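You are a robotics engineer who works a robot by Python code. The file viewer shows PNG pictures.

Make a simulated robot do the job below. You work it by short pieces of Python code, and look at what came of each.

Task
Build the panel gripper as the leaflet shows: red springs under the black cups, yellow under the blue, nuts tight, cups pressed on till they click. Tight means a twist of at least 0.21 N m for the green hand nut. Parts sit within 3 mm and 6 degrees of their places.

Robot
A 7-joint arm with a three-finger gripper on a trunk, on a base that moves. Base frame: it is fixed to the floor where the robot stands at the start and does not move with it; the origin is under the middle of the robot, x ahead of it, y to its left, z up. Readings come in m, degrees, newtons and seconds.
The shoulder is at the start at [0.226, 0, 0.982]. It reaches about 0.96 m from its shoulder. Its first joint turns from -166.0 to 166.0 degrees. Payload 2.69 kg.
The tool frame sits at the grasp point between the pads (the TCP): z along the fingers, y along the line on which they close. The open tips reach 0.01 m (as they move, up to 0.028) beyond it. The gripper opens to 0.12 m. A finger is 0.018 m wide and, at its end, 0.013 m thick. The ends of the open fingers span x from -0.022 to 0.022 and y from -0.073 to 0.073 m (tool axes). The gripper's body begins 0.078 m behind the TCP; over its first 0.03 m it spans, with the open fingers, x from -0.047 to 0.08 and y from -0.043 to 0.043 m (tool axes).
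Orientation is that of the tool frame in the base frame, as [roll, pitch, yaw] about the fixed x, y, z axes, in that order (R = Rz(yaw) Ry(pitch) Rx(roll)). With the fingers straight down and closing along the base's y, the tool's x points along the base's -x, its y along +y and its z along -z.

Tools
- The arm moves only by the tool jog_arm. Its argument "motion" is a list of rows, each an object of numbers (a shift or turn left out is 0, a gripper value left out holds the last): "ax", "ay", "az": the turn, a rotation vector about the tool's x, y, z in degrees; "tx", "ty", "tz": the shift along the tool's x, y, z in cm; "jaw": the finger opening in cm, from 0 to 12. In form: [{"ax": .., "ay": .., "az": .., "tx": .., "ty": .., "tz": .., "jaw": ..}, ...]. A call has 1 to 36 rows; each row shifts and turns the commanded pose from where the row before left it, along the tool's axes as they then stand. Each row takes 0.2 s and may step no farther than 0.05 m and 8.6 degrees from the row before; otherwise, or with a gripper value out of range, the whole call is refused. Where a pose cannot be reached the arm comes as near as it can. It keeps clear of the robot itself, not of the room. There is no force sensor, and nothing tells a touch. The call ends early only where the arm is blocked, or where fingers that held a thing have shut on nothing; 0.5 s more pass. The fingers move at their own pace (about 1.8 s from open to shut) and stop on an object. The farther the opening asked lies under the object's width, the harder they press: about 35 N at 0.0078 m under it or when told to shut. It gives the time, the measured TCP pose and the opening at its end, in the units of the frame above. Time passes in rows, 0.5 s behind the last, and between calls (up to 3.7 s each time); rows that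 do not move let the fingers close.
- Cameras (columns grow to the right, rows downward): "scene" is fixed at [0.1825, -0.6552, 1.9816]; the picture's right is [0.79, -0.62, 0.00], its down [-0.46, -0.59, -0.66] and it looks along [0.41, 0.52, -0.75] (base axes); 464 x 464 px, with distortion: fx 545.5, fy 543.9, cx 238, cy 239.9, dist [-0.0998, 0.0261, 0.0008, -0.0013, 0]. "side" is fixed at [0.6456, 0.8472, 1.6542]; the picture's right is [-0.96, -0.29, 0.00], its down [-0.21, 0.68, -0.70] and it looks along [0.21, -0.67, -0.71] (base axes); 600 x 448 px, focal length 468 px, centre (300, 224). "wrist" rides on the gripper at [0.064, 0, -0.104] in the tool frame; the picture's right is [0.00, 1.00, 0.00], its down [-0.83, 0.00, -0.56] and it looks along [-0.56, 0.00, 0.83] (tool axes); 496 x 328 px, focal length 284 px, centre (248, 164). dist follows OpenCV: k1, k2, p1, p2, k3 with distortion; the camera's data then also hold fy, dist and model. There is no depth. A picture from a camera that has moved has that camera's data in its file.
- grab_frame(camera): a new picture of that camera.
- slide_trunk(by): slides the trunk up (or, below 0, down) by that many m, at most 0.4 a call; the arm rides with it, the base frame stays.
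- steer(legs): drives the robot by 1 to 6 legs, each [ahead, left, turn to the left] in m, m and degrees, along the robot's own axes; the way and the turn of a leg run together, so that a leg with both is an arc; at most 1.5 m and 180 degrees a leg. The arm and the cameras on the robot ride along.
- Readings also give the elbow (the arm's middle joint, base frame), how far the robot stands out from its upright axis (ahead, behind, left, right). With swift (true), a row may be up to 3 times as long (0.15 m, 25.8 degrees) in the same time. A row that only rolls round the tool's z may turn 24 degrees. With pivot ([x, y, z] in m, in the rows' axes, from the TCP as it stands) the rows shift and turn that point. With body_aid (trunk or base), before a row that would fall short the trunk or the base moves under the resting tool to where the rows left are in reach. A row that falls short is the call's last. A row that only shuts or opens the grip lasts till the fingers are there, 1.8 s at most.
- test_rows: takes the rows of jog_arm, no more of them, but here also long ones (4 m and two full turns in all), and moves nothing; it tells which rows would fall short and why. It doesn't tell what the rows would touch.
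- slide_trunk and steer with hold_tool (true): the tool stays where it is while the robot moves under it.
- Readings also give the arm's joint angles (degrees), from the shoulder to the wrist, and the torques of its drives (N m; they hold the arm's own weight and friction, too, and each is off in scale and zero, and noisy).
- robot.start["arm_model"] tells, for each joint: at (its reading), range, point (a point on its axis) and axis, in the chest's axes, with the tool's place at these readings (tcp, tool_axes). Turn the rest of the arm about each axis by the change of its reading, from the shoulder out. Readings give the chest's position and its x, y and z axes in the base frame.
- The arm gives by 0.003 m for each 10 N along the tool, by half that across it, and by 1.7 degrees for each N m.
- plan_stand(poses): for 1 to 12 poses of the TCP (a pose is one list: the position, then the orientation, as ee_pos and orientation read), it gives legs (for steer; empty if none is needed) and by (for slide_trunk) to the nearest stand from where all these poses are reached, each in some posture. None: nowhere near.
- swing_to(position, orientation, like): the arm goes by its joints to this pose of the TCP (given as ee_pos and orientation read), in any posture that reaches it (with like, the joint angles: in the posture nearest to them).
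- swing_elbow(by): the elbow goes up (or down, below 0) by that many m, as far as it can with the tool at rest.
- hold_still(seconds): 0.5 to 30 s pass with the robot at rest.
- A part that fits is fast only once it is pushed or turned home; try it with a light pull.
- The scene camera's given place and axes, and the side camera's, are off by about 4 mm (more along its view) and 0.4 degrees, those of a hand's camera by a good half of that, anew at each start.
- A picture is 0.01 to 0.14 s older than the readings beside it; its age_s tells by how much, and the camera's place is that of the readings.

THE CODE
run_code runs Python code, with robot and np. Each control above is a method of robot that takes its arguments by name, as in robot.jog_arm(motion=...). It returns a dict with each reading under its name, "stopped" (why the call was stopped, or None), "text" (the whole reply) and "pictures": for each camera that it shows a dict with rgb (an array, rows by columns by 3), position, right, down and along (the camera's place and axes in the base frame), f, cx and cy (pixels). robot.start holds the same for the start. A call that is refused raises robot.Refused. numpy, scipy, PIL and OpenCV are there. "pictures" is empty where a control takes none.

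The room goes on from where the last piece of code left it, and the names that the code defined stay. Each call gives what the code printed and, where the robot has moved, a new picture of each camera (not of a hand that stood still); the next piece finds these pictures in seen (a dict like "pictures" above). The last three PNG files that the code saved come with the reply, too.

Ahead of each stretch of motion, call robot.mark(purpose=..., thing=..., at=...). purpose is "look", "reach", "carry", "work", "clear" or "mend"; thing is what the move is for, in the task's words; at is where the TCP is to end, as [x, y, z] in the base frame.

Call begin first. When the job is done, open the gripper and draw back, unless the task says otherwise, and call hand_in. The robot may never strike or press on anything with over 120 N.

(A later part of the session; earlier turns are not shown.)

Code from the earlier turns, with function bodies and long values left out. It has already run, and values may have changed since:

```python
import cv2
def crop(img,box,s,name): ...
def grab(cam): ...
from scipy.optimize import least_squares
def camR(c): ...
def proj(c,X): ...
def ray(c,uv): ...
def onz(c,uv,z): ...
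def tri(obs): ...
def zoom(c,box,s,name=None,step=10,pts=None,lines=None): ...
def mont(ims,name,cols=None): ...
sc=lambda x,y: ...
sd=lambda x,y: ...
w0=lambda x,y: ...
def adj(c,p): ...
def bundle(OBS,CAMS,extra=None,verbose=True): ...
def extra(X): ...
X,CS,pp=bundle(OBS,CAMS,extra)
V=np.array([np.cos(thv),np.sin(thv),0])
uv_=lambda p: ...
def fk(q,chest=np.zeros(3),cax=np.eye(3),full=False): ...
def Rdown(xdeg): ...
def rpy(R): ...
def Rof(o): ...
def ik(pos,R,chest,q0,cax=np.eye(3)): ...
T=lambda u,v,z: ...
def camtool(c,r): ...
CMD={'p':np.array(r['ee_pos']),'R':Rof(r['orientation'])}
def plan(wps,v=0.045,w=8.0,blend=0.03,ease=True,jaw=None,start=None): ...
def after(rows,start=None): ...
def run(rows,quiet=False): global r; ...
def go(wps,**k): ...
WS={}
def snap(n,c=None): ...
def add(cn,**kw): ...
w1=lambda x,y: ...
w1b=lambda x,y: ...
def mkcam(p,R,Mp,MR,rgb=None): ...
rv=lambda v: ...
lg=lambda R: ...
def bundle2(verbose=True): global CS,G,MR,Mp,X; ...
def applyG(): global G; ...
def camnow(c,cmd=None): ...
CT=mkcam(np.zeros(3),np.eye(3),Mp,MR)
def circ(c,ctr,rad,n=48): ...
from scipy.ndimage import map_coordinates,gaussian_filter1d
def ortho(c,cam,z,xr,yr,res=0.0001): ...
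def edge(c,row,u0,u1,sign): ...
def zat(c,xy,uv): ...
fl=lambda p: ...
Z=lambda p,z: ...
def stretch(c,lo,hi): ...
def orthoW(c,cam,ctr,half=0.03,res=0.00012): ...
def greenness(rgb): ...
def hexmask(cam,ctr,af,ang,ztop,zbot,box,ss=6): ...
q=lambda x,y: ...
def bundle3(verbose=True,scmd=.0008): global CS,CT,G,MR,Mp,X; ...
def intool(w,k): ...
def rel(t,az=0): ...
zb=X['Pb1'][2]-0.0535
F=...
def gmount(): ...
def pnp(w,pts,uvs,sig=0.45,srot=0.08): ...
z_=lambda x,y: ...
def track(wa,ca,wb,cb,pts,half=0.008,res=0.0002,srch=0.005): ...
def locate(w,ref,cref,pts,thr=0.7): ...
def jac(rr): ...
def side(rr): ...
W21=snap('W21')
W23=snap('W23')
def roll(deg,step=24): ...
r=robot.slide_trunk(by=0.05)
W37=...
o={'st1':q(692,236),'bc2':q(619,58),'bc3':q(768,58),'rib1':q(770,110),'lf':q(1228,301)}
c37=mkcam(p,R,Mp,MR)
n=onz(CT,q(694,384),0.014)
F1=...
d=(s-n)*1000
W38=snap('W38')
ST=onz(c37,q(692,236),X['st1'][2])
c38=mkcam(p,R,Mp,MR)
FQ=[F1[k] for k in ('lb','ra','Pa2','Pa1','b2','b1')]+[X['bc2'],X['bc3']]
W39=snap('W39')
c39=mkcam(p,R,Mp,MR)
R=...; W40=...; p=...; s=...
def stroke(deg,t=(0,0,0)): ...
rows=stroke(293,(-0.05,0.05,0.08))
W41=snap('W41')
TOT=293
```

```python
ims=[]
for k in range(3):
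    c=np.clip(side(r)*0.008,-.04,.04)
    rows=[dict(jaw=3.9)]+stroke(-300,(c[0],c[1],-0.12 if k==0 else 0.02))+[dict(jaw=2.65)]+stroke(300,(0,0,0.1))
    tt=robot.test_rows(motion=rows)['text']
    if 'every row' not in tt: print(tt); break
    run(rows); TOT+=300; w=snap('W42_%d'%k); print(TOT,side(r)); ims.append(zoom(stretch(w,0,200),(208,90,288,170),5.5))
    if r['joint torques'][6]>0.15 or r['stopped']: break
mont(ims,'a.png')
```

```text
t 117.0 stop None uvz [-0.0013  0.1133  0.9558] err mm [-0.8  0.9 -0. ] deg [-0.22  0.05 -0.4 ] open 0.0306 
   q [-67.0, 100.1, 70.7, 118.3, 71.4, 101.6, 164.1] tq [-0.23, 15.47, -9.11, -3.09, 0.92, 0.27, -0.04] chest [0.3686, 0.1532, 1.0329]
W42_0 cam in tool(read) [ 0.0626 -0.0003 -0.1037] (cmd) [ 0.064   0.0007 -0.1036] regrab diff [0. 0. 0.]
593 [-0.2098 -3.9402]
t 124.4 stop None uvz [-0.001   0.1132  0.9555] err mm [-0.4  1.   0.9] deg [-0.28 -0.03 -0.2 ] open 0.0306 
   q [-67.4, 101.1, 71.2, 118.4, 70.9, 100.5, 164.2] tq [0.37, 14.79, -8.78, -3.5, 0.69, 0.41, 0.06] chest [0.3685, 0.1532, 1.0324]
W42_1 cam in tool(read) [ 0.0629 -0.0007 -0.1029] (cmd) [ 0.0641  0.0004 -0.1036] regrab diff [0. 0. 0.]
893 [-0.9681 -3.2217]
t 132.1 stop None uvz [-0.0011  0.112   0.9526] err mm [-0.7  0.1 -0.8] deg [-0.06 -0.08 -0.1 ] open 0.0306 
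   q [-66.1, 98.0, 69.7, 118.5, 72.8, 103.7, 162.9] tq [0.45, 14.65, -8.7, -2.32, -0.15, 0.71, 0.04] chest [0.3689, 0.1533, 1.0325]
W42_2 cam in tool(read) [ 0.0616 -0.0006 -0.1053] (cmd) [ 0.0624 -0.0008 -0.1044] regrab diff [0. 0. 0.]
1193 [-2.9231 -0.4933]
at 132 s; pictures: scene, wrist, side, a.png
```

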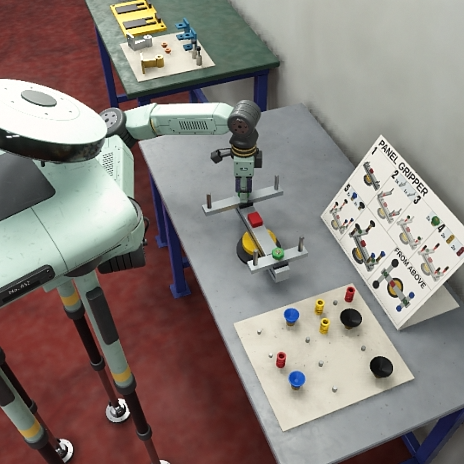

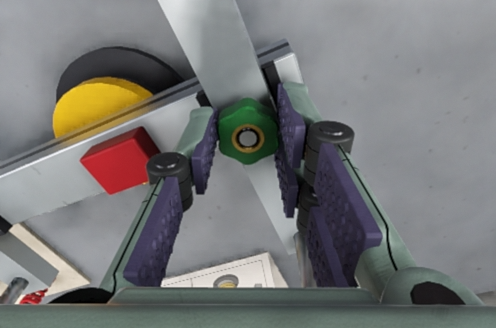

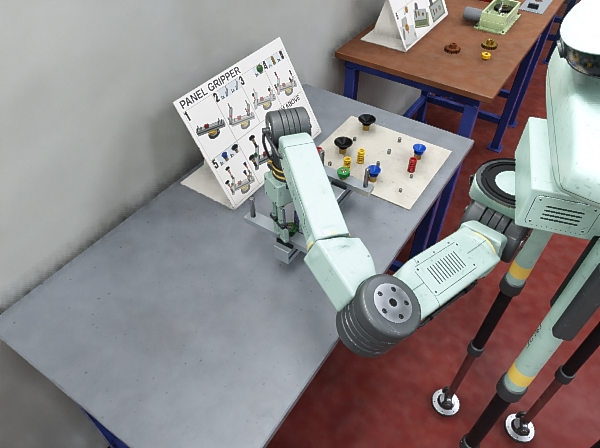

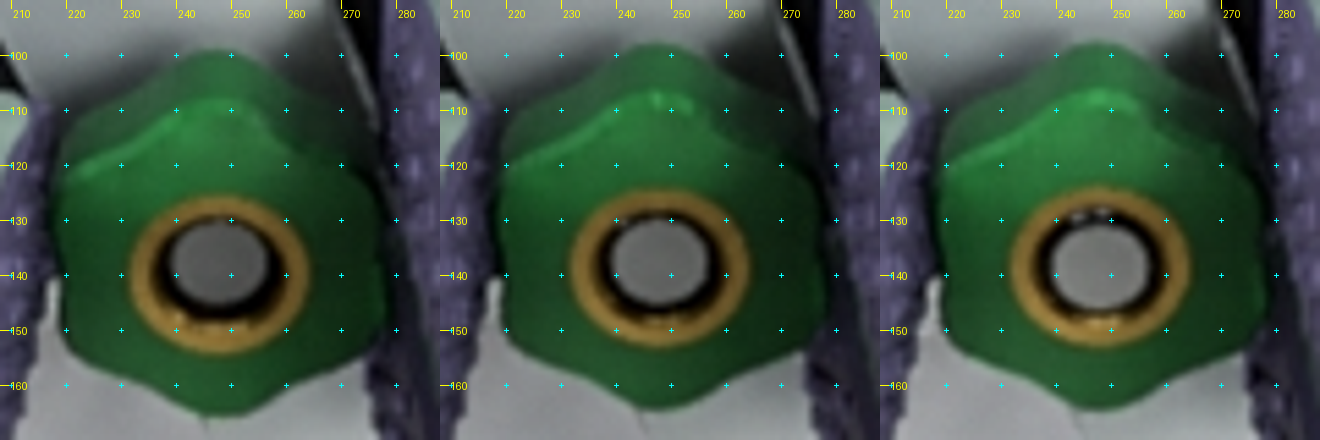

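```python
ims=[]
def chk(n):
    w=snap(n); print(TOT,side(r)); ims.append(zoom(stretch(w,0,200),(208,90,288,170),4)); return r['joint torques'][6]
run([dict(jaw=3.9)]+stroke(-300,(-0.02,0,0.02))+[dict(jaw=2.65)]+stroke(215,(0,0,0.1))); TOT+=215; tq=chk('W43')
if tq<0.15:
    run([dict(az=18)]*2); TOT+=36; tq=chk('W44')
first=True
while tq<0.38 and r['joint angles'][6]<160 and not r['stopped']:
    a=7 if tq>0.15 else 12
    run(([dict(jaw=2.0)] if first else [])+[dict(az=a)]); first=False; TOT+=a; tq=chk('W45_%d'%TOT)
mont(ims,'a.png',4)
```

```text
t 138.9 stop None uvz [0.0003 0.1126 0.9524] err mm [0.7 0.5 0.2] deg [-0.07 -0.35 -0.  ] open 0.0313 
   q [-67.8, 102.4, 72.2, 118.6, 70.7, 99.0, 79.5] tq [1.99, 14.18, -8.8, -1.24, -1.56, 0.4, -0.02] chest [0.3692, 0.1535, 1.0322]
W43 cam in tool(read) [ 0.0636 -0.0007 -0.104 ] (cmd) [ 0.0632 -0.0003 -0.104 ] regrab diff [0. 0. 0.]
1408 [-5.3426 -2.791 ]
t 139.6 stop None uvz [0.0013 0.1115 0.9521] err mm [ 1.3 -0.9 -0.1] deg [-0.02 -0.51 -0.  ] open 0.0313 
   q [-68.0, 102.7, 72.5, 118.8, 70.6, 98.4, 115.5] tq [0.46, 13.87, -9.33, -1.78, -0.62, 0.4, 0.14] chest [0.3688, 0.1533, 1.0327]
W44 cam in tool(read) [ 0.0633  0.0012 -0.1052] (cmd) [ 0.0631  0.0003 -0.1045] regrab diff [0. 0. 0.]
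1444 [-2.7223 -0.6635]
t 140.7 stop None uvz [0.001  0.1114 0.952 ] err mm [ 1.  -0.9 -0.2] deg [-0.2   0.01  0.3 ] open 0.0311 
   q [-67.3, 101.1, 71.7, 118.5, 71.2, 100.1, 126.7] tq [0.83, 14.31, -9.93, -2.76, 0.25, 0.34, 0.32] chest [0.3687, 0.1534, 1.0327]
W45_1456 cam in tool(read) [ 0.0637  0.0005 -0.1036] (cmd) [ 0.0627 -0.0004 -0.1034] regrab diff [0. 0. 0.]
1456 [-0.0025 -1.925 ]
t 141.3 stop None uvz [-0.0016  0.1119  0.9528] err mm [-1.3  0.3  0.6] deg [-0.08  0.12  0.5 ] open 0.0311 
   q [-68.2, 104.0, 73.2, 118.5, 69.4, 97.6, 134.5] tq [1.79, 14.74, -10.41, -3.53, 0.52, -0.41, 0.38] chest [0.3695, 0.1536, 1.0313]
W45_1463 cam in tool(read) [ 0.0624 -0.0012 -0.1029] (cmd) [ 0.0636 -0.0016 -0.1036] regrab diff [0. 0. 0.]
1463 [ 2.4436 -0.6053]
at 141 s; pictures: scene, wrist, side, a.png
```

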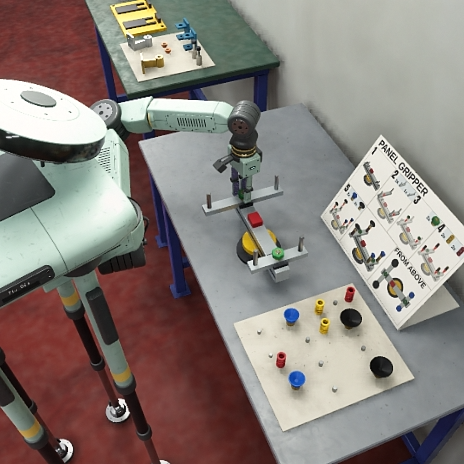

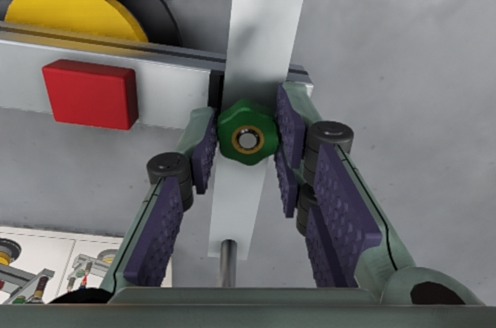

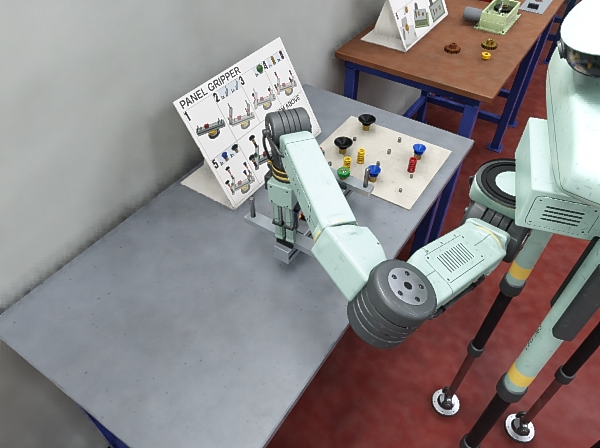

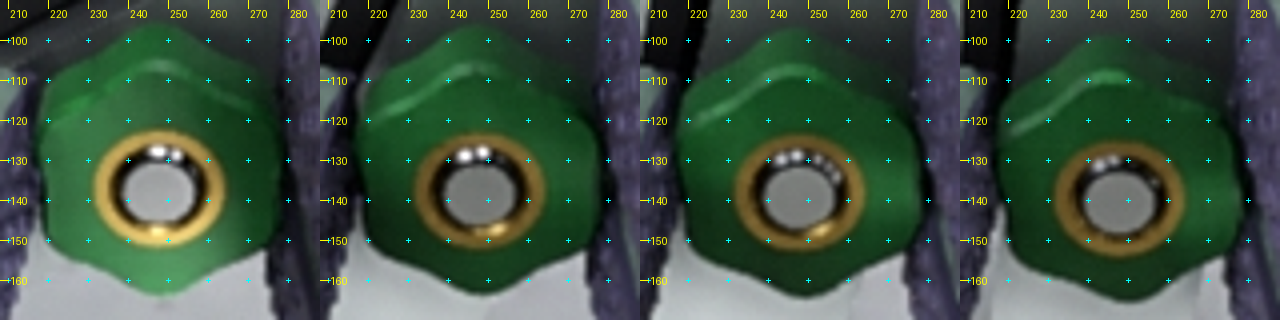

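```python
R0=Rdown(163.3)
robot.mark(purpose='clear',thing='second green hand nut',at=fl(Z(CMD['p'],1.0)))
run([dict(jaw=3.9)]); W46=snap('W46')
def to_part(name,thing,zg,zh,jaw,R=None,ztr=1.025,pre=None):
    R=R0 if R is None else R
    g=Z(X[name],zg); p0=CMD['p']
    rows=plan([(Z(p0,ztr+0.005),CMD['R'],0.035),(Z(g,ztr)+0.02*V,R),(Z(g,zh+0.04),R),(Z(g,zh),R,0.025)],blend=0.03)
    rows[3]['jaw']=jaw
    rows=(pre or [])+rows
    tt=robot.test_rows(motion=rows+[dict(tz=(zh-zg)*100)])['text']; print(len(rows),tt); assert 'every row' in tt
    robot.mark(purpose='reach',thing=thing,at=fl(g))
    run(rows); w=snap('H_'+name); print('elbow',uv_(np.array(r['elbow'])))
    return w
w=to_part('redA','red spring',0.871,0.905,3.2)
zt=0.905-X['redA'][2]
zoom(w,(200,60,300,160),9,'c.png',lines=[circ(CT,[0,0,zt],0.010),circ(CT,[0,0,zt],0.006),circ(CT,[0,0,zt+.041],0.010)])
```

```text
t 141.8 stop None uvz [-0.0023  0.1107  0.954 ] err mm [-2.3 -0.6  1.8] deg [-0.06  0.21  0.  ] open 0.0383 
   q [-68.1, 103.9, 73.0, 118.4, 69.4, 97.8, 135.0] tq [0.55, 13.64, -9.24, -2.73, 0.01, 0.06, 0.04] chest [0.3696, 0.1536, 1.0314]
W46 cam in tool(read) [ 0.0612  0.0006 -0.1019] (cmd) [ 0.063  -0.0003 -0.1039] regrab diff [0. 0. 0.]
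15 every row is in reach
t 145.2 stop None uvz [ 0.1464 -0.2478  0.9051] err mm [-1.8 -2.3  0.1] deg [-0.12 -0.07 -0.  ] open 0.0316 
   q [-6.9, 106.2, 90.8, 87.2, 73.8, 89.9, 115.6] tq [0.38, 19.01, -10.08, -2.27, 0.08, -0.14, -0.07] chest [0.3695, 0.1536, 1.0314]
H_redA cam in tool(read) [ 0.0628  0.0001 -0.1039] (cmd) [ 0.064  -0.0024 -0.1039] regrab diff [0. 0. 0.]
elbow [-0.039   0.0652  1.1316]
at 145 s; pictures: scene, wrist, side, c.png
```

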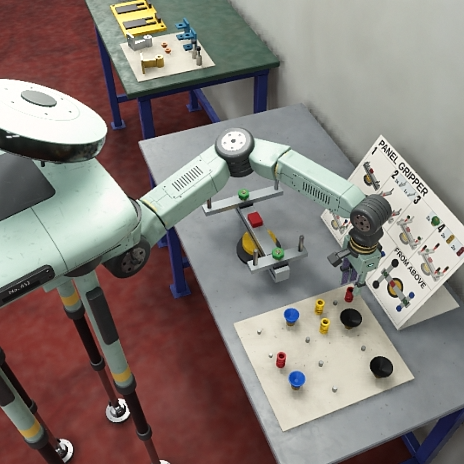

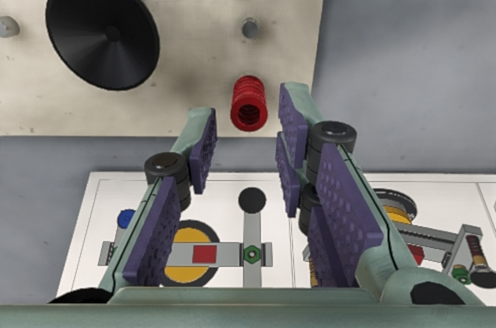

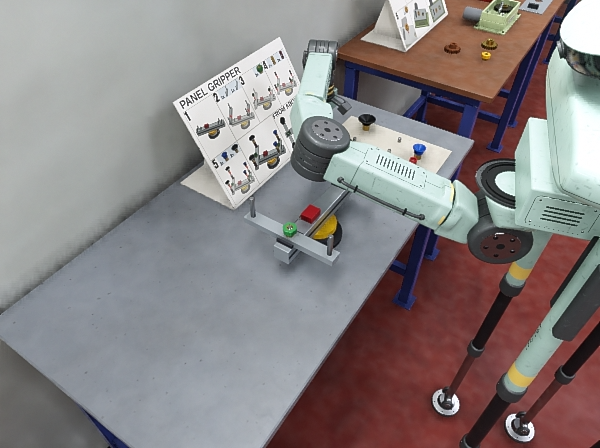

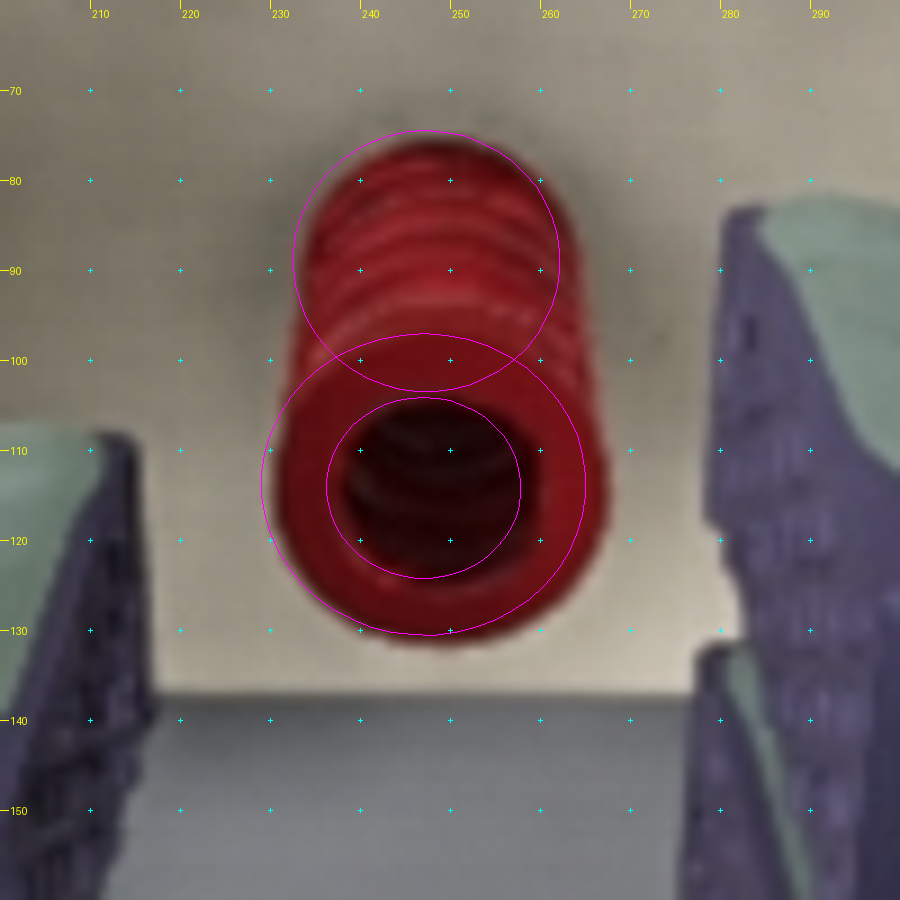

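```python
def contour(parts,p,cam=None):
    cam=cam or CT
    c=np.array(p[:3]); Rr=rv([p[3],p[4],0]); A=[];B=[]
    for pt in parts:
        if pt[0]=='arc':
            _,rad,dz,a0,a1=pt; t=np.radians(np.linspace(a0,a1,max(4,int(abs(a1-a0)/10))))
            f=lambda t:c+np.stack([rad*np.cos(t),rad*np.sin(t),0*t+dz],1)@Rr.T
            A.append(f(t)); B.append(f(t+.01))
        else:
            _,rad,z0,z1=pt; v=Rr.T@(cam['position']-c); a=np.arctan2(v[1],v[0]); b=np.arccos(rad/np.hypot(v[0],v[1])); z=np.linspace(z0,z1,max(3,int(abs(z1-z0)/.003)))
            for t in (a+b,a-b):
                f=lambda z:c+np.stack([rad*np.cos(t)+0*z,rad*np.sin(t)+0*z,z],1)@Rr.T
                A.append(f(z)); B.append(f(z+.0001))
    a=proj(cam,np.concatenate(A)); t=proj(cam,np.concatenate(B))-a; t/=np.linalg.norm(t,axis=1)[:,None]
    return a,np.stack([-t[:,1],t[:,0]],1),[proj(cam,x) for x in A]
def fitrev(w,parts,p0,sig=(.003,.003,.0007,.02,.02),rng=(5,3,2,1.5),coarse=0.004):
    img=cv2.GaussianBlur(np.sqrt(w['rgb'].astype(float)),(0,0),0.6); p0=np.array(p0,float); p=p0.copy()
    samp=lambda uv:np.stack([map_coordinates(img[:,:,k],[uv[...,1]-.5,uv[...,0]-.5],order=1,mode='nearest') for k in range(3)],-1)
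    if coarse:
        best=-1
        for dx in np.arange(-coarse,coarse+1e-9,.0004):
            for dy in np.arange(-coarse,coarse+1e-9,.0004):
                pp=p0+[dx,dy,0,0,0]; a,n,_=contour(parts,pp); s=np.minimum(np.linalg.norm(samp(a+.7*n)-samp(a-.7*n),axis=1),3).sum()
                if s>best: best,p=s,pp
        rng=rng[2:]
    for R_ in rng:
        a,n,_=contour(parts,p); s=np.arange(-R_,R_+.01,.1); uv=a[:,None]+s[None,:,None]*n[:,None]
        g=np.linalg.norm(samp(uv+.6*n[:,None])-samp(uv-.6*n[:,None]),axis=2); i=g.argmax(1); wt=np.minimum(g.max(1)/1.5,1)*((i>0)&(i<len(s)-1)); tg=uv[np.arange(len(a)),i]
        f=lambda pp:np.r_[((contour(parts,pp)[0]-tg)*n).sum(1)*wt/.6,(pp-p0)/sig*2]
        sol=least_squares(f,p,x_scale=sig,loss='soft_l1'); p=sol.x
    return p,contour(parts,p)[2]
SPR=[('arc',.01025,0,100,260),('arc',.0062,0,0,350),('arc',.01025,.0405,-75,75),('side',.01025,.002,.039)]
PIN=[('arc',.00465,0,0,350),('side',.00575,.004,.051),('arc',.00575,.0535,-75,75)]
PINS={'Pa1':Z((F1['Pa1']+F1['b1'])/2,0.9721),'Pa2':Z((F1['Pa2']+F1['b2'])/2,0.9721),'Pb1':F['Pb1'],'Pb2':F['Pb2']}
p,L=fitrev(w,SPR,[0,0,zt,0,0],sig=(.003,.003,.0007,.004,.004)); print(p)
def grip_carry(name,off,zg,jaw,wid,pin,zh,ztr,thing,R=None,zend=0.966):
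    R=R0 if R is None else R
    g=Z(rel([off[0]*1000,off[1]*1000,0])[0],zg)
    run(plan([(g,CMD['R'])],v=0.017)+[dict(jaw=jaw)]); snap('G_'+name)
    h=Z(PINS[pin],zh); dirn=Z(h-g,0); dirn/=np.linalg.norm(dirn)
    rows=plan([(Z(g,zg+0.03),CMD['R'],0.02),(Z(g,ztr)+0.015*dirn,CMD['R']),(Z(h,ztr+0.003),R),(h,R,0.012)],blend=0.03)
    tt=robot.test_rows(motion=rows+[dict(tz=(zh-zend)*100)])['text']; print(len(rows),tt); assert 'every row' in tt and abs(r['opening']-wid)<0.0035
    robot.mark(purpose='carry',thing=thing,at=fl(Z(h,zend)))
    run(rows); return snap('C_'+name)
w=grip_carry('redA',p[:2]-[0.0002,0.0005],0.871,1.3,0.0195,'Pa1',1.036,1.05,'red spring')
def meas_spring(w,name='a.png',pin0=None,full=True):
    ps,L1=fitrev(w,SPR,[0.0002,0.0005,0.007,0,0],sig=(.001,.001,.001,.03,.03),coarse=.002)
    zp=r['ee_pos'][2]*.4+(CMD['p'][2]+.001)*.6-0.9721
    pp,L2=fitrev(w,PIN,pin0 if pin0 is not None else [0,0,zp,0,0],sig=(.003,.003,.0005,.003,.003),coarse=.005)
    bot=ps[:3]+rv([ps[3],ps[4],0])@[0,0,.0405]; print('spring top',ps[:3]*1000,'tilt',np.degrees(ps[3:]),'bottom',bot*1000,'pin',pp[:3]*1000,np.degrees(pp[3:]))
    mont([zoom(w,(205,55,290,175),8),zoom(w,(205,55,290,175),8,lines=L1+L2)],name); return ps,bot,pp
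ps,bot,pp=meas_spring(w)
```

```text
[-0.0006  0.0011  0.0411  0.0005 -0.0041]
t 147.2 stop None uvz [ 0.1483 -0.2461  0.8715] err mm [-0.4 -1.5  0.5] deg [-0.1   0.03  0.  ] open 0.0207 
   q [-7.1, 103.7, 93.0, 88.2, 76.1, 87.5, 115.3] tq [0.86, 19.68, -10.0, -2.18, -0.04, 0.0, -0.05] chest [0.3696, 0.1536, 1.0315]
G_redA cam in tool(read) [ 0.0627  0.0019 -0.1036] (cmd) [ 0.0626  0.0005 -0.1041] regrab diff [0. 0. 0.]
15 every row is in reach
t 150.6 stop None uvz [0.0982 0.113  1.0391] err mm [-1.   0.5  3.1] deg [ 0. -0. -0.] open 0.0207 
   q [-51.7, 108.8, 71.6, 92.6, 69.4, 106.6, 148.7] tq [1.23, 17.12, -8.88, -2.32, -0.1, -0.05, -0.05] chest [0.3704, 0.1522, 1.0334]
C_redA cam in tool(read) [ 0.0628 -0.0006 -0.104 ] (cmd) [ 0.0639 -0.0004 -0.1071] regrab diff [0. 0. 0.]
spring top [2.5392 0.3362 7.1553] tilt [ 0.0654 -1.0419] bottom [ 1.8028  0.29   47.6486] pin [-1.5263 -0.4211 65.7438] [-0.0341 -0.031 ]
at 151 s; pictures: scene, wrist, side, a.png
```

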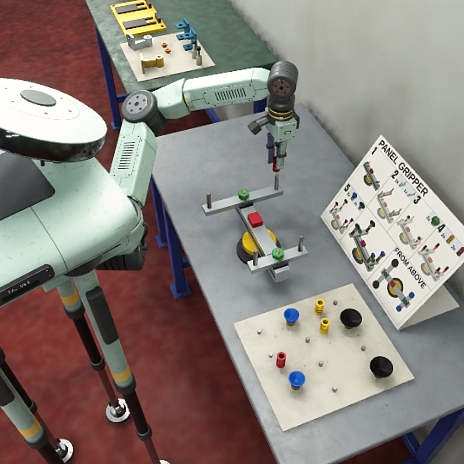

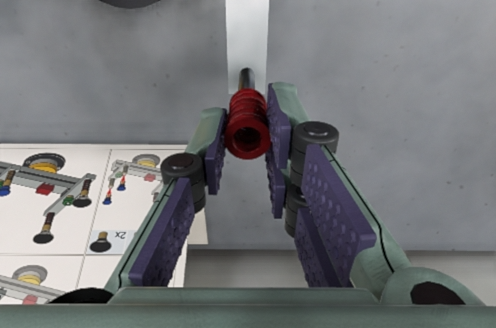

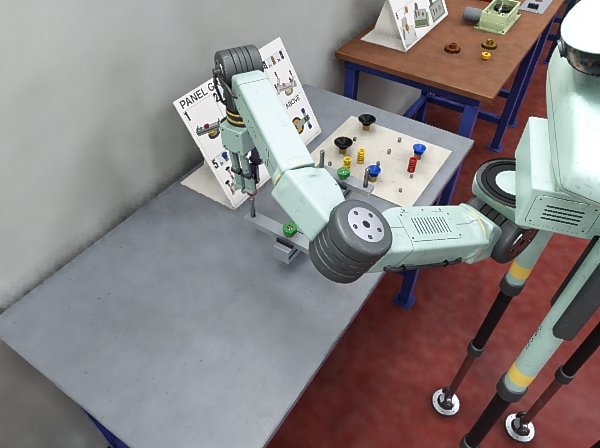

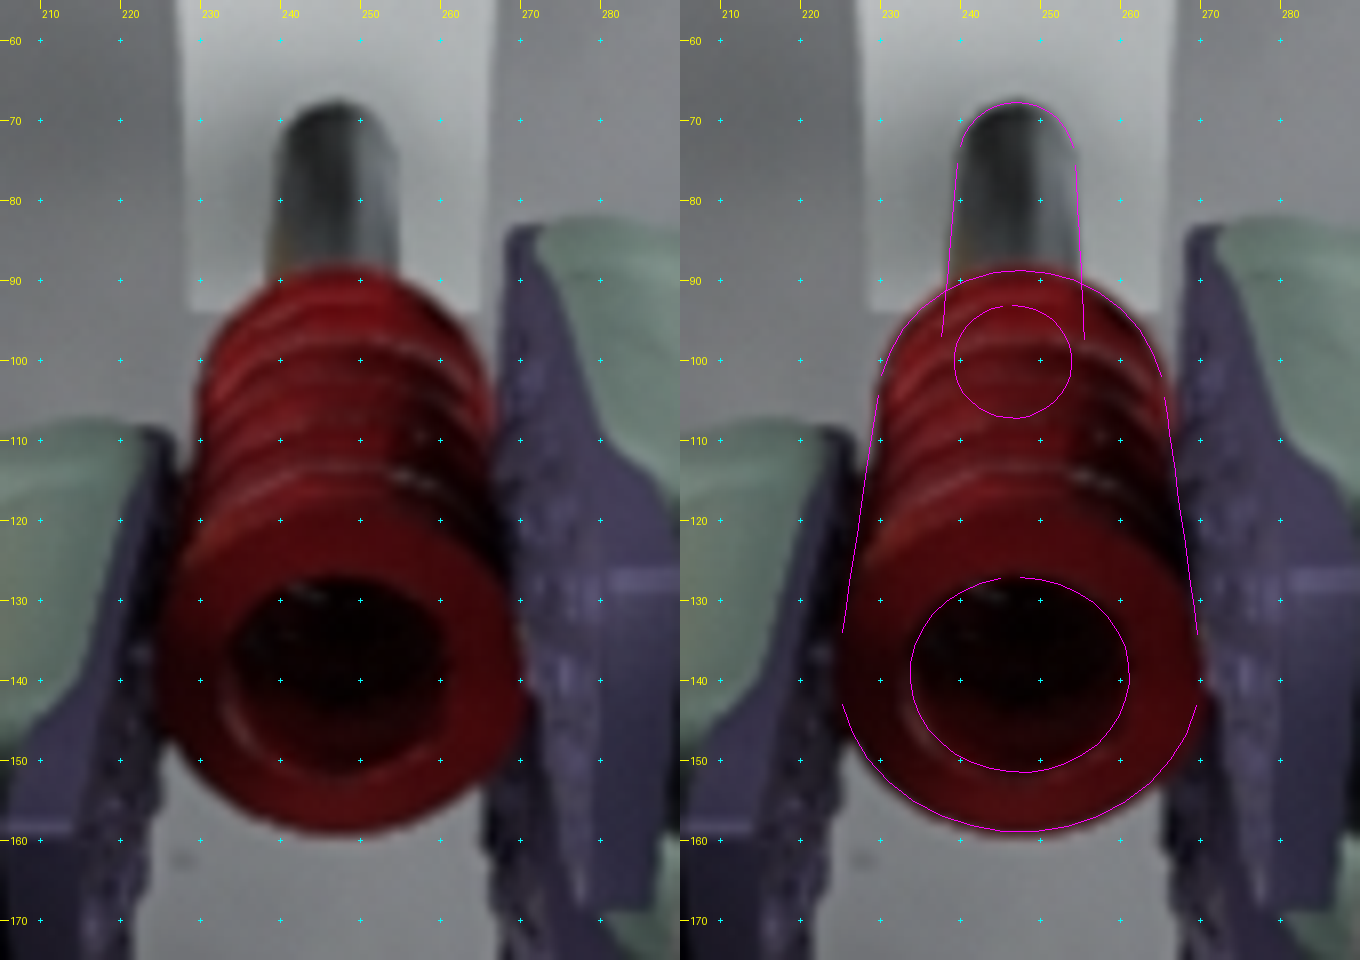

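```python
for Hs in (.0395,.0405):
  SPR=[('arc',.0105,0,100,260),('arc',.0062,0,0,350),('arc',.0105,Hs,-75,75),('side',.0105,.002,.039)]
  for n,z in (('H_redA',0.041),('G_redA',0.0073),('C_redA',0.0073)):
    p,L=fitrev(WS[n],SPR,[0.001,0.0005,z,0,0],sig=(.003,.003,.001,.03,.03),coarse=.003); print(Hs,n,p[:3]*1000,np.degrees(p[3:]),(p[:3]+rv([p[3],p[4],0])@[0,0,Hs])*1000)
for row in (10,40,60,85):
    e=[edge(w,row,220,233,1),edge(w,row,260,273,-1)]; y=[onz(CT,(u,row+.5),0.0657+.0535)[:2]*1000 for u in e]; print(row,y[0].round(2),(y[0][1]+y[1][1])/2,y[1][1]-y[0][1])
print(onz(CT,(231,94),0.0657+.0535))
g=WS['G_redA']; zoom(g,(0,0,496,328),2.8,'a.png',step=20,pts=proj(camnow(g),np.array(list(X.values()))))
```

```text
0.0395 H_redA [-1.0428  1.0917 42.397 ] [ 0.0902 -0.4536] [-1.3556  1.0295 81.8957]
0.0395 G_redA [2.3861 0.3367 7.6006] [-0.0307 -0.8908] [ 1.772   0.3579 47.0958]
0.0395 C_redA [2.255  0.3061 7.7979] [-0.1169 -0.9206] [ 1.6204  0.3867 47.2927]
0.0405 H_redA [-1.0961  1.094  42.5153] [ 0.1614 -0.8365] [-1.6873  0.98   83.0108]
0.0405 G_redA [2.3326 0.338  7.7003] [-0.0189 -1.3115] [ 1.4057  0.3513 48.1896]
0.0405 C_redA [2.2626 0.3187 7.8139] [-0.1244 -1.3634] [ 1.2989  0.4066 48.3024]
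10 [ 43.46 -15.39] -0.3102604763066088 30.168021013773107
40 [ 23.9  -15.39] -0.47276920501004316 29.833688992308254
60 [  9.63 -15.37] -0.39286797301552845 29.95483320433019
85 [ -9.81 -15.34] 0.6101982800838908 31.901401304491966
[-0.0169 -0.0135  0.1192]
at 151 s; pictures: a.png
```

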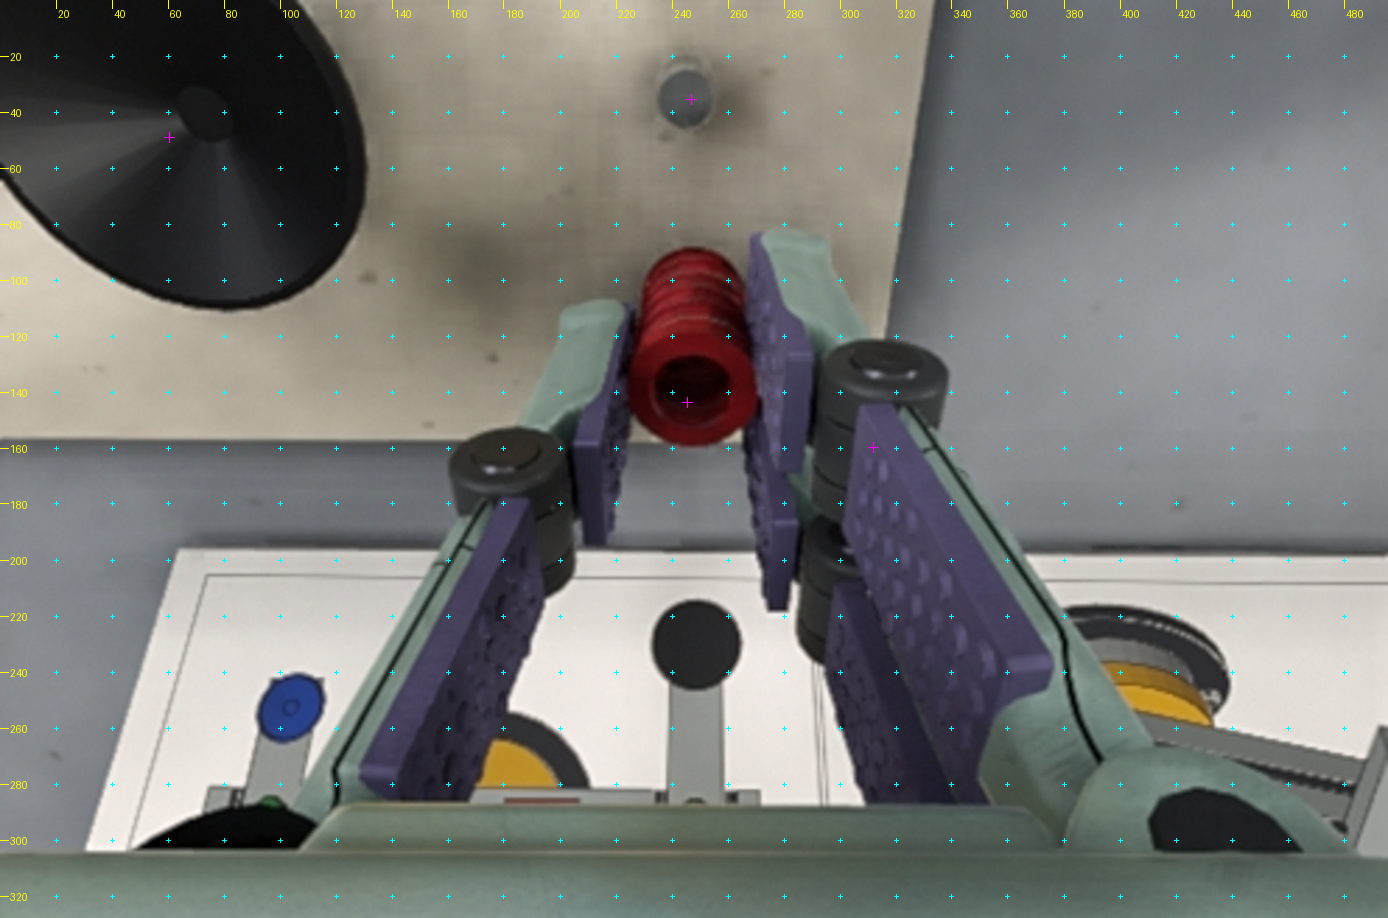

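```python
HS=.039
SPR=[('arc',.0105,0,100,260),('arc',.0062,0,0,350),('arc',.0105,HS,-75,75),('side',.0105,.002,.037)]
PIN=[('side',.00575,.044,.052),('arc',.00575,.0535,-80,80)]
def meas_spring(w,name='a.png',pin0=(0,0),zp=None,ps=None):
    ps,L1=fitrev(w,SPR,[0.001,0.0004,0.0078,0,0],sig=(.003,.003,.0007,.03,.03),coarse=.003)
    if zp is None: zp=r['ee_pos'][2]*.4+(CMD['p'][2]+.001)*.6-0.9721
    pp,L2=fitrev(w,PIN,[pin0[0],pin0[1],zp,0,0],sig=(.003,.003,.0002,.001,.001),coarse=.004)
    bot=ps[:3]+rv([ps[3],ps[4],0])@[0,0,HS]; print('spring top',ps[:3]*1000,'tilt',np.degrees(ps[3:]),'bottom',bot*1000,'pin',pp[:3]*1000)
    mont([zoom(w,(205,55,290,175),7),zoom(w,(205,55,290,175),7,lines=L1+L2)],name); return ps,bot,pp
go([rel([-3.0,-0.7,16])],v=0.01); w=snap('L_redA'); ps,bot,pp=meas_spring(w,pin0=(0.0018,0))
```

```text
t 151.5 stop None uvz [0.101  0.1126 1.0196] err mm [-1.1  0.9 -0.4] deg [-0.1   0.03  0.  ] open 0.0207 
   q [-51.7, 107.4, 72.8, 93.6, 70.8, 105.2, 148.6] tq [1.31, 17.52, -10.02, -2.69, 0.05, -0.1, 0.02] chest [0.3704, 0.1522, 1.0334]
L_redA cam in tool(read) [ 0.0627  0.0014 -0.1032] (cmd) [ 0.064   0.0022 -0.1028] regrab diff [0. 0. 0.]
spring top [2.2307 0.2935 7.7923] tilt [ 0.0699 -0.5432] bottom [ 1.861   0.2459 46.7905] pin [ 1.6968 -0.8017 48.3422]
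at 152 s; pictures: scene, wrist, side, a.png
```

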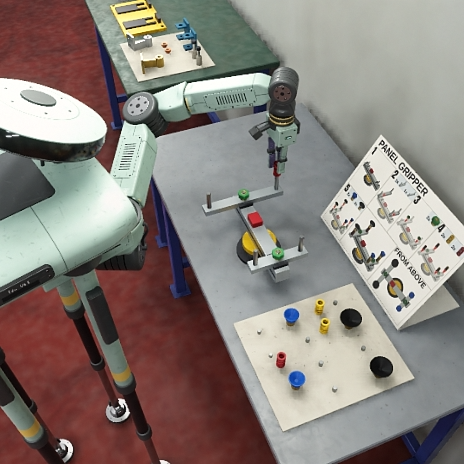

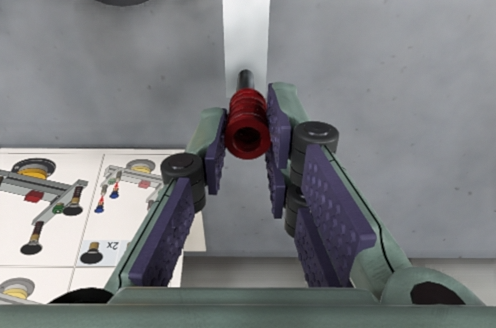

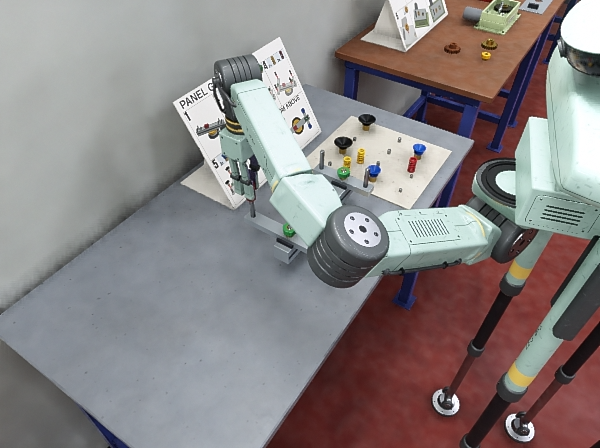

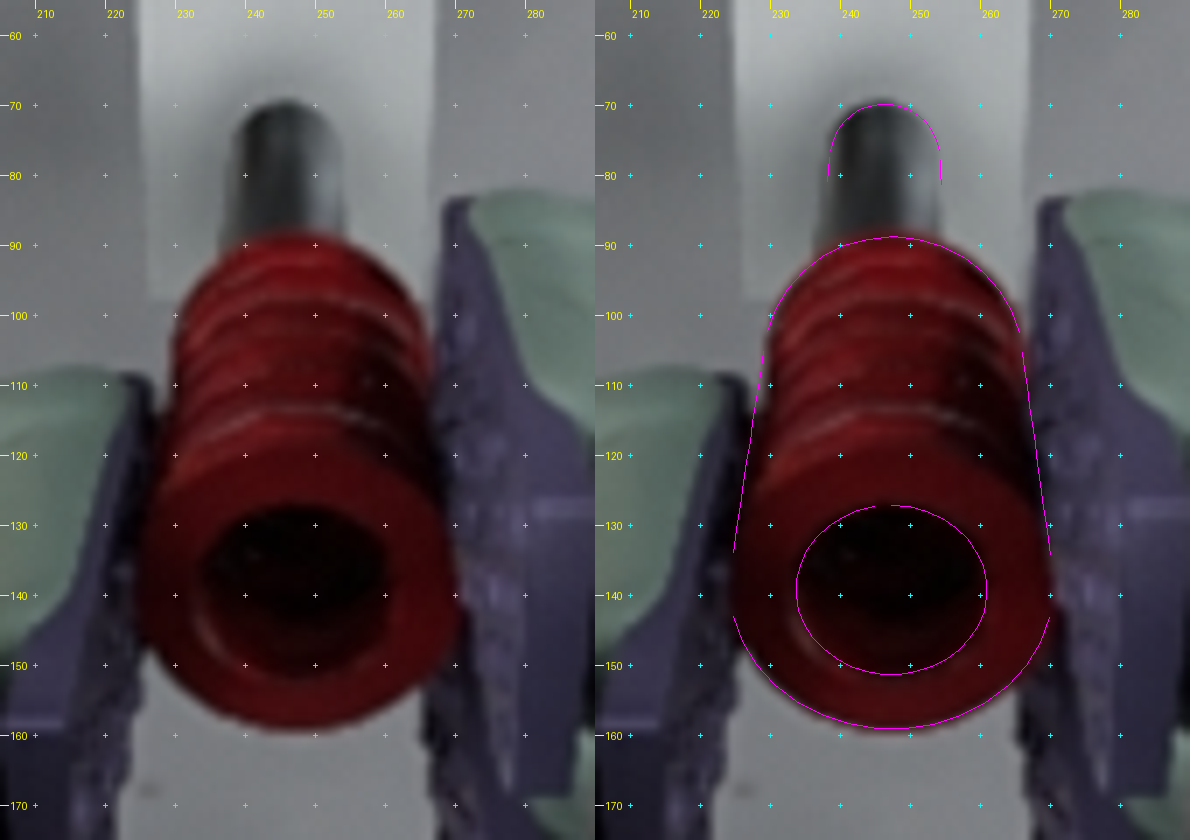

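```python
def vforce(ra,rb):
    """change of the force on the tool between two readings at nearly the same posture (base axes)"""
    J,_=jac(rb); dt=np.array(rb['joint torques'])-ra['joint torques']; Wt=1/np.array([.5,.6,.5,.4,.12,.12,.06])
    return -np.linalg.lstsq(J[:3].T*Wt[:,None],dt*Wt,rcond=None)[0]
def put_spring(name,d,gap,ps):
    ra=r
    run([dict(tx=d[0]/10,ty=d[1]/10,tz=0.03),dict(tz=gap/10),dict(tz=0.3),dict(tz=0.4)]); w=snap('I_'+name)
    p2,_=fitrev(w,SPR,ps,sig=(.003,.003,.003,.03,.03),coarse=.002); fz=vforce(ra,r); print('slip',(p2-ps)[:3]*1000,'force',fz)
    if fz[2]>9 or abs(p2[2]-ps[2])>0.0015 or r['ee_pos'][2]-CMD['p'][2]>0.0045: print('NOT IN'); return False
    c=np.clip(side(r)*0.015,-.05,.05); ra=r
    run([dict(tx=float(c[0]),ty=float(c[1]),tz=0.7),dict(tz=1.1),dict(tz=1.1),dict(tz=0.9),dict(tz=0.55),dict(tz=0.27)]); w=snap('D_'+name)
    p2,L=fitrev(w,SPR,ps,sig=(.003,.003,.003,.03,.03),coarse=.002); print('slip',(p2-ps)[:3]*1000,'force',vforce(ra,r))
    zoom(w,(175,45,320,190),7,'a.png',lines=L); return True
ok=put_spring('redA',(0,-1.15),2.0,ps)
```

```text
t 152.7 stop None uvz [0.1019 0.111  1.0113] err mm [-0.3  0.2  0.6] deg [ 0. -0.  0.] open 0.0207 
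   q [-51.8, 106.7, 73.5, 94.7, 71.3, 104.4, 148.0] tq [1.12, 16.79, -9.5, -2.23, -0.01, -0.23, -0.02] chest [0.3703, 0.1522, 1.0334]
I_redA cam in tool(read) [ 0.0636  0.0001 -0.1032] (cmd) [ 0.064   0.0003 -0.1038] regrab diff [0. 0. 0.]
slip [-0.0727  0.0572  0.102 ] force [-0.0882  0.4234  2.0132]
t 154.2 stop None uvz [0.1014 0.1104 0.9674] err mm [-0.9 -0.3  2.9] deg [-0.18 -0.26 -0.  ] open 0.0207 
   q [-52.9, 103.2, 76.4, 98.8, 74.7, 100.9, 146.8] tq [0.88, 15.14, -7.65, -0.85, -0.33, 0.18, 0.0] chest [0.3702, 0.1522, 1.0336]
D_redA cam in tool(read) [ 0.0634  0.0011 -0.1016] (cmd) [ 0.0648  0.0007 -0.1042] regrab diff [0. 0. 0.]
slip [-0.7065  0.3495  0.4136] force [ 2.0681 -0.2765  4.906 ]
at 154 s; pictures: scene, wrist, side, a.png
```

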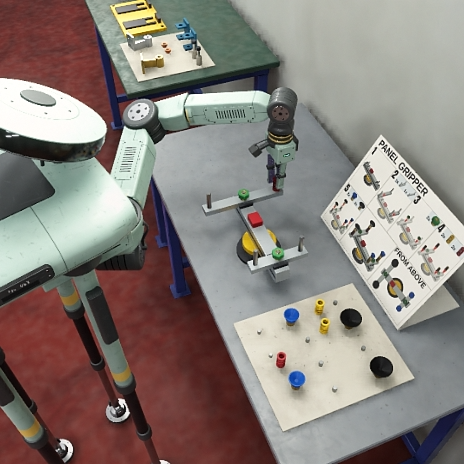

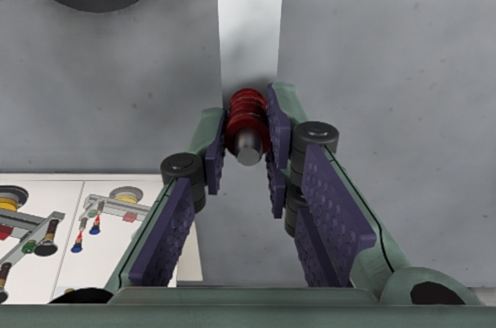

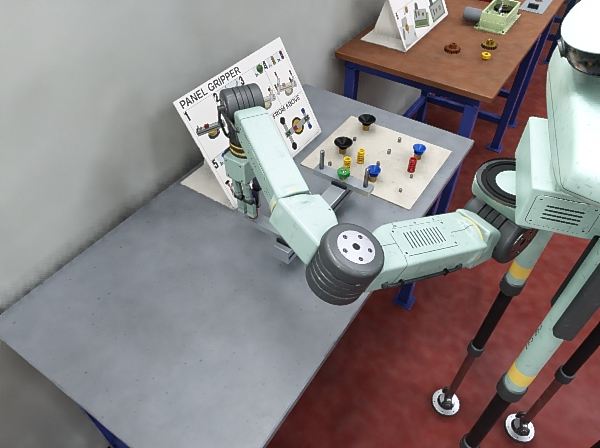

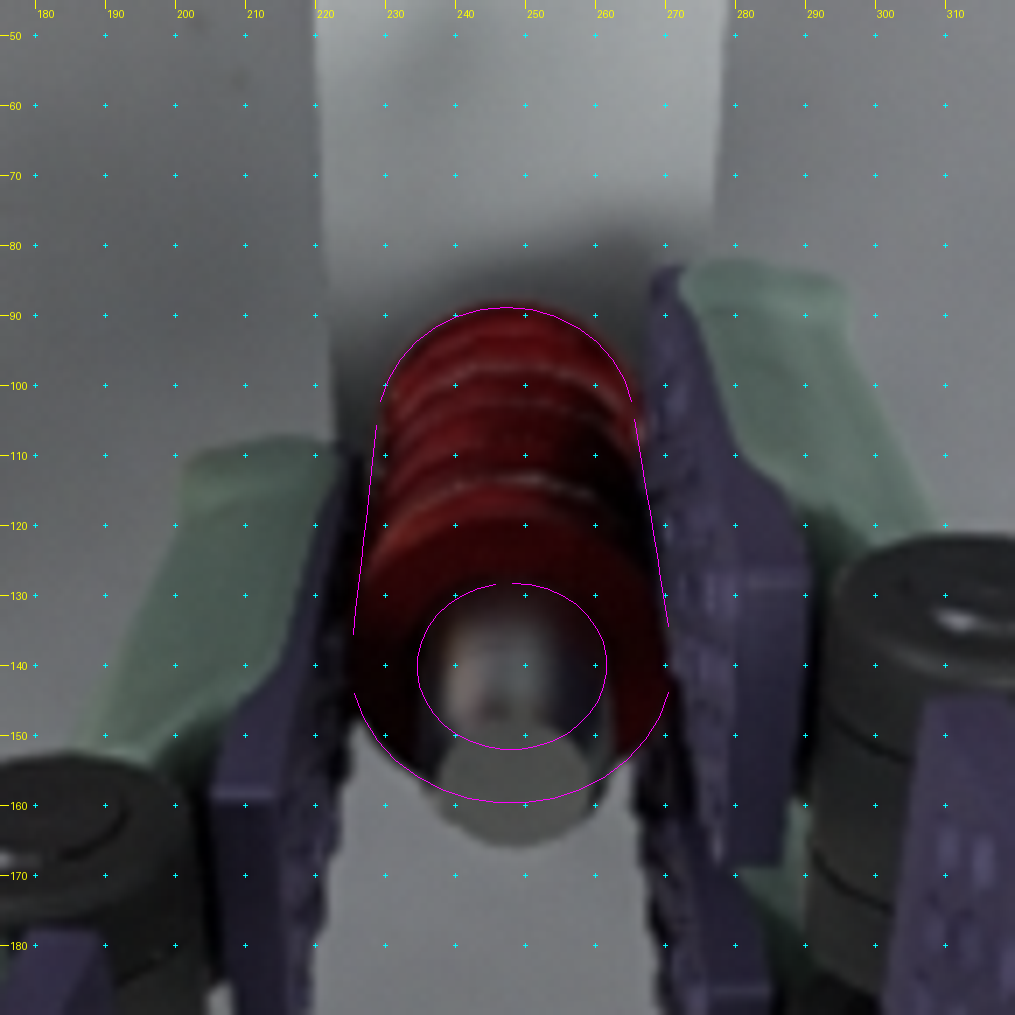

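```python
def release(thing,jaw,up=0):
    robot.mark(purpose='clear',thing=thing,at=fl(Z(CMD['p'],1.03)))
    run(([dict(tz=-up)] if up else [])+[dict(jaw=jaw)],quiet=True)
def fetch_spring(name,thing,pin):
    w=to_part(name,thing,0.871,0.905,3.2)
    p,L=fitrev(w,SPR,[0,0,0.042,0,0],sig=(.003,.003,.0007,.004,.004),coarse=.005); print('on mat',p[:3]*1000)
    zoom(w,(200,60,300,160),5,'c.png',lines=L); assert np.hypot(p[0],p[1])<0.0045
    w=grip_carry(name,p[:2]-[-0.0006,0.0003],0.871,1.3,0.0205,pin,1.024,1.05,thing)
    return meas_spring(w)
release('red spring',3.2)
ps,bot,pp=fetch_spring('redB','second red spring','Pa2')
```

```text
17 every row is in reach
t 158.9 stop None uvz [-0.0971 -0.3481  0.9035] err mm [-2.2  2.  -1.5] deg [-0.06 -0.19  0.  ] open 0.0316 
   q [2.7, 107.6, 83.5, 118.2, 71.6, 87.3, 74.2] tq [0.4, 14.34, -9.58, -2.67, -0.09, -0.12, -0.06] chest [0.3703, 0.1526, 1.0319]
H_redB cam in tool(read) [ 0.0624 -0.0013 -0.1032] (cmd) [ 0.0654 -0.     -0.1015] regrab diff [0. 0. 0.]
elbow [-0.0271  0.0058  1.1447]
on mat [-2.7836 -0.8675 41.3309]
t 161.1 stop None uvz [-0.094  -0.3493  0.8716] err mm [-1.2  1.7  0.6] deg [-0.06 -0.19  0.  ] open 0.0205 
   q [3.0, 105.5, 87.2, 119.3, 75.3, 84.9, 73.8] tq [1.1, 14.7, -9.45, -2.71, -0.05, -0.06, -0.07] chest [0.3703, 0.1526, 1.0319]
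G_redB cam in tool(read) [ 0.0627  0.0007 -0.1022] (cmd) [ 0.0647  0.002  -0.1026] regrab diff [0. 0. 0.]
18 every row is in reach
t 165.2 stop None uvz [-0.1015  0.1141  1.0243] err mm [-1.5  0.3  0.3] deg [-0.15 -0.16 -0.  ] open 0.0205 
   q [-82.9, 107.1, 57.3, 127.2, 55.9, 103.4, 142.2] tq [0.68, 12.09, -7.86, -4.33, 0.03, -0.01, -0.04] chest [0.3704, 0.154, 1.0337]
C_redB cam in tool(read) [ 0.0632 -0.0003 -0.1032] (cmd) [ 0.065  -0.0003 -0.1033] regrab diff [0. 0. 0.]
spring top [0.5563 0.4895 7.5197] tilt [0.0178 0.1854] bottom [ 0.6825  0.4774 46.5195] pin [-0.9176 -0.4642 52.6193]
at 165 s; pictures: scene, wrist, side, c.png, a.png
```

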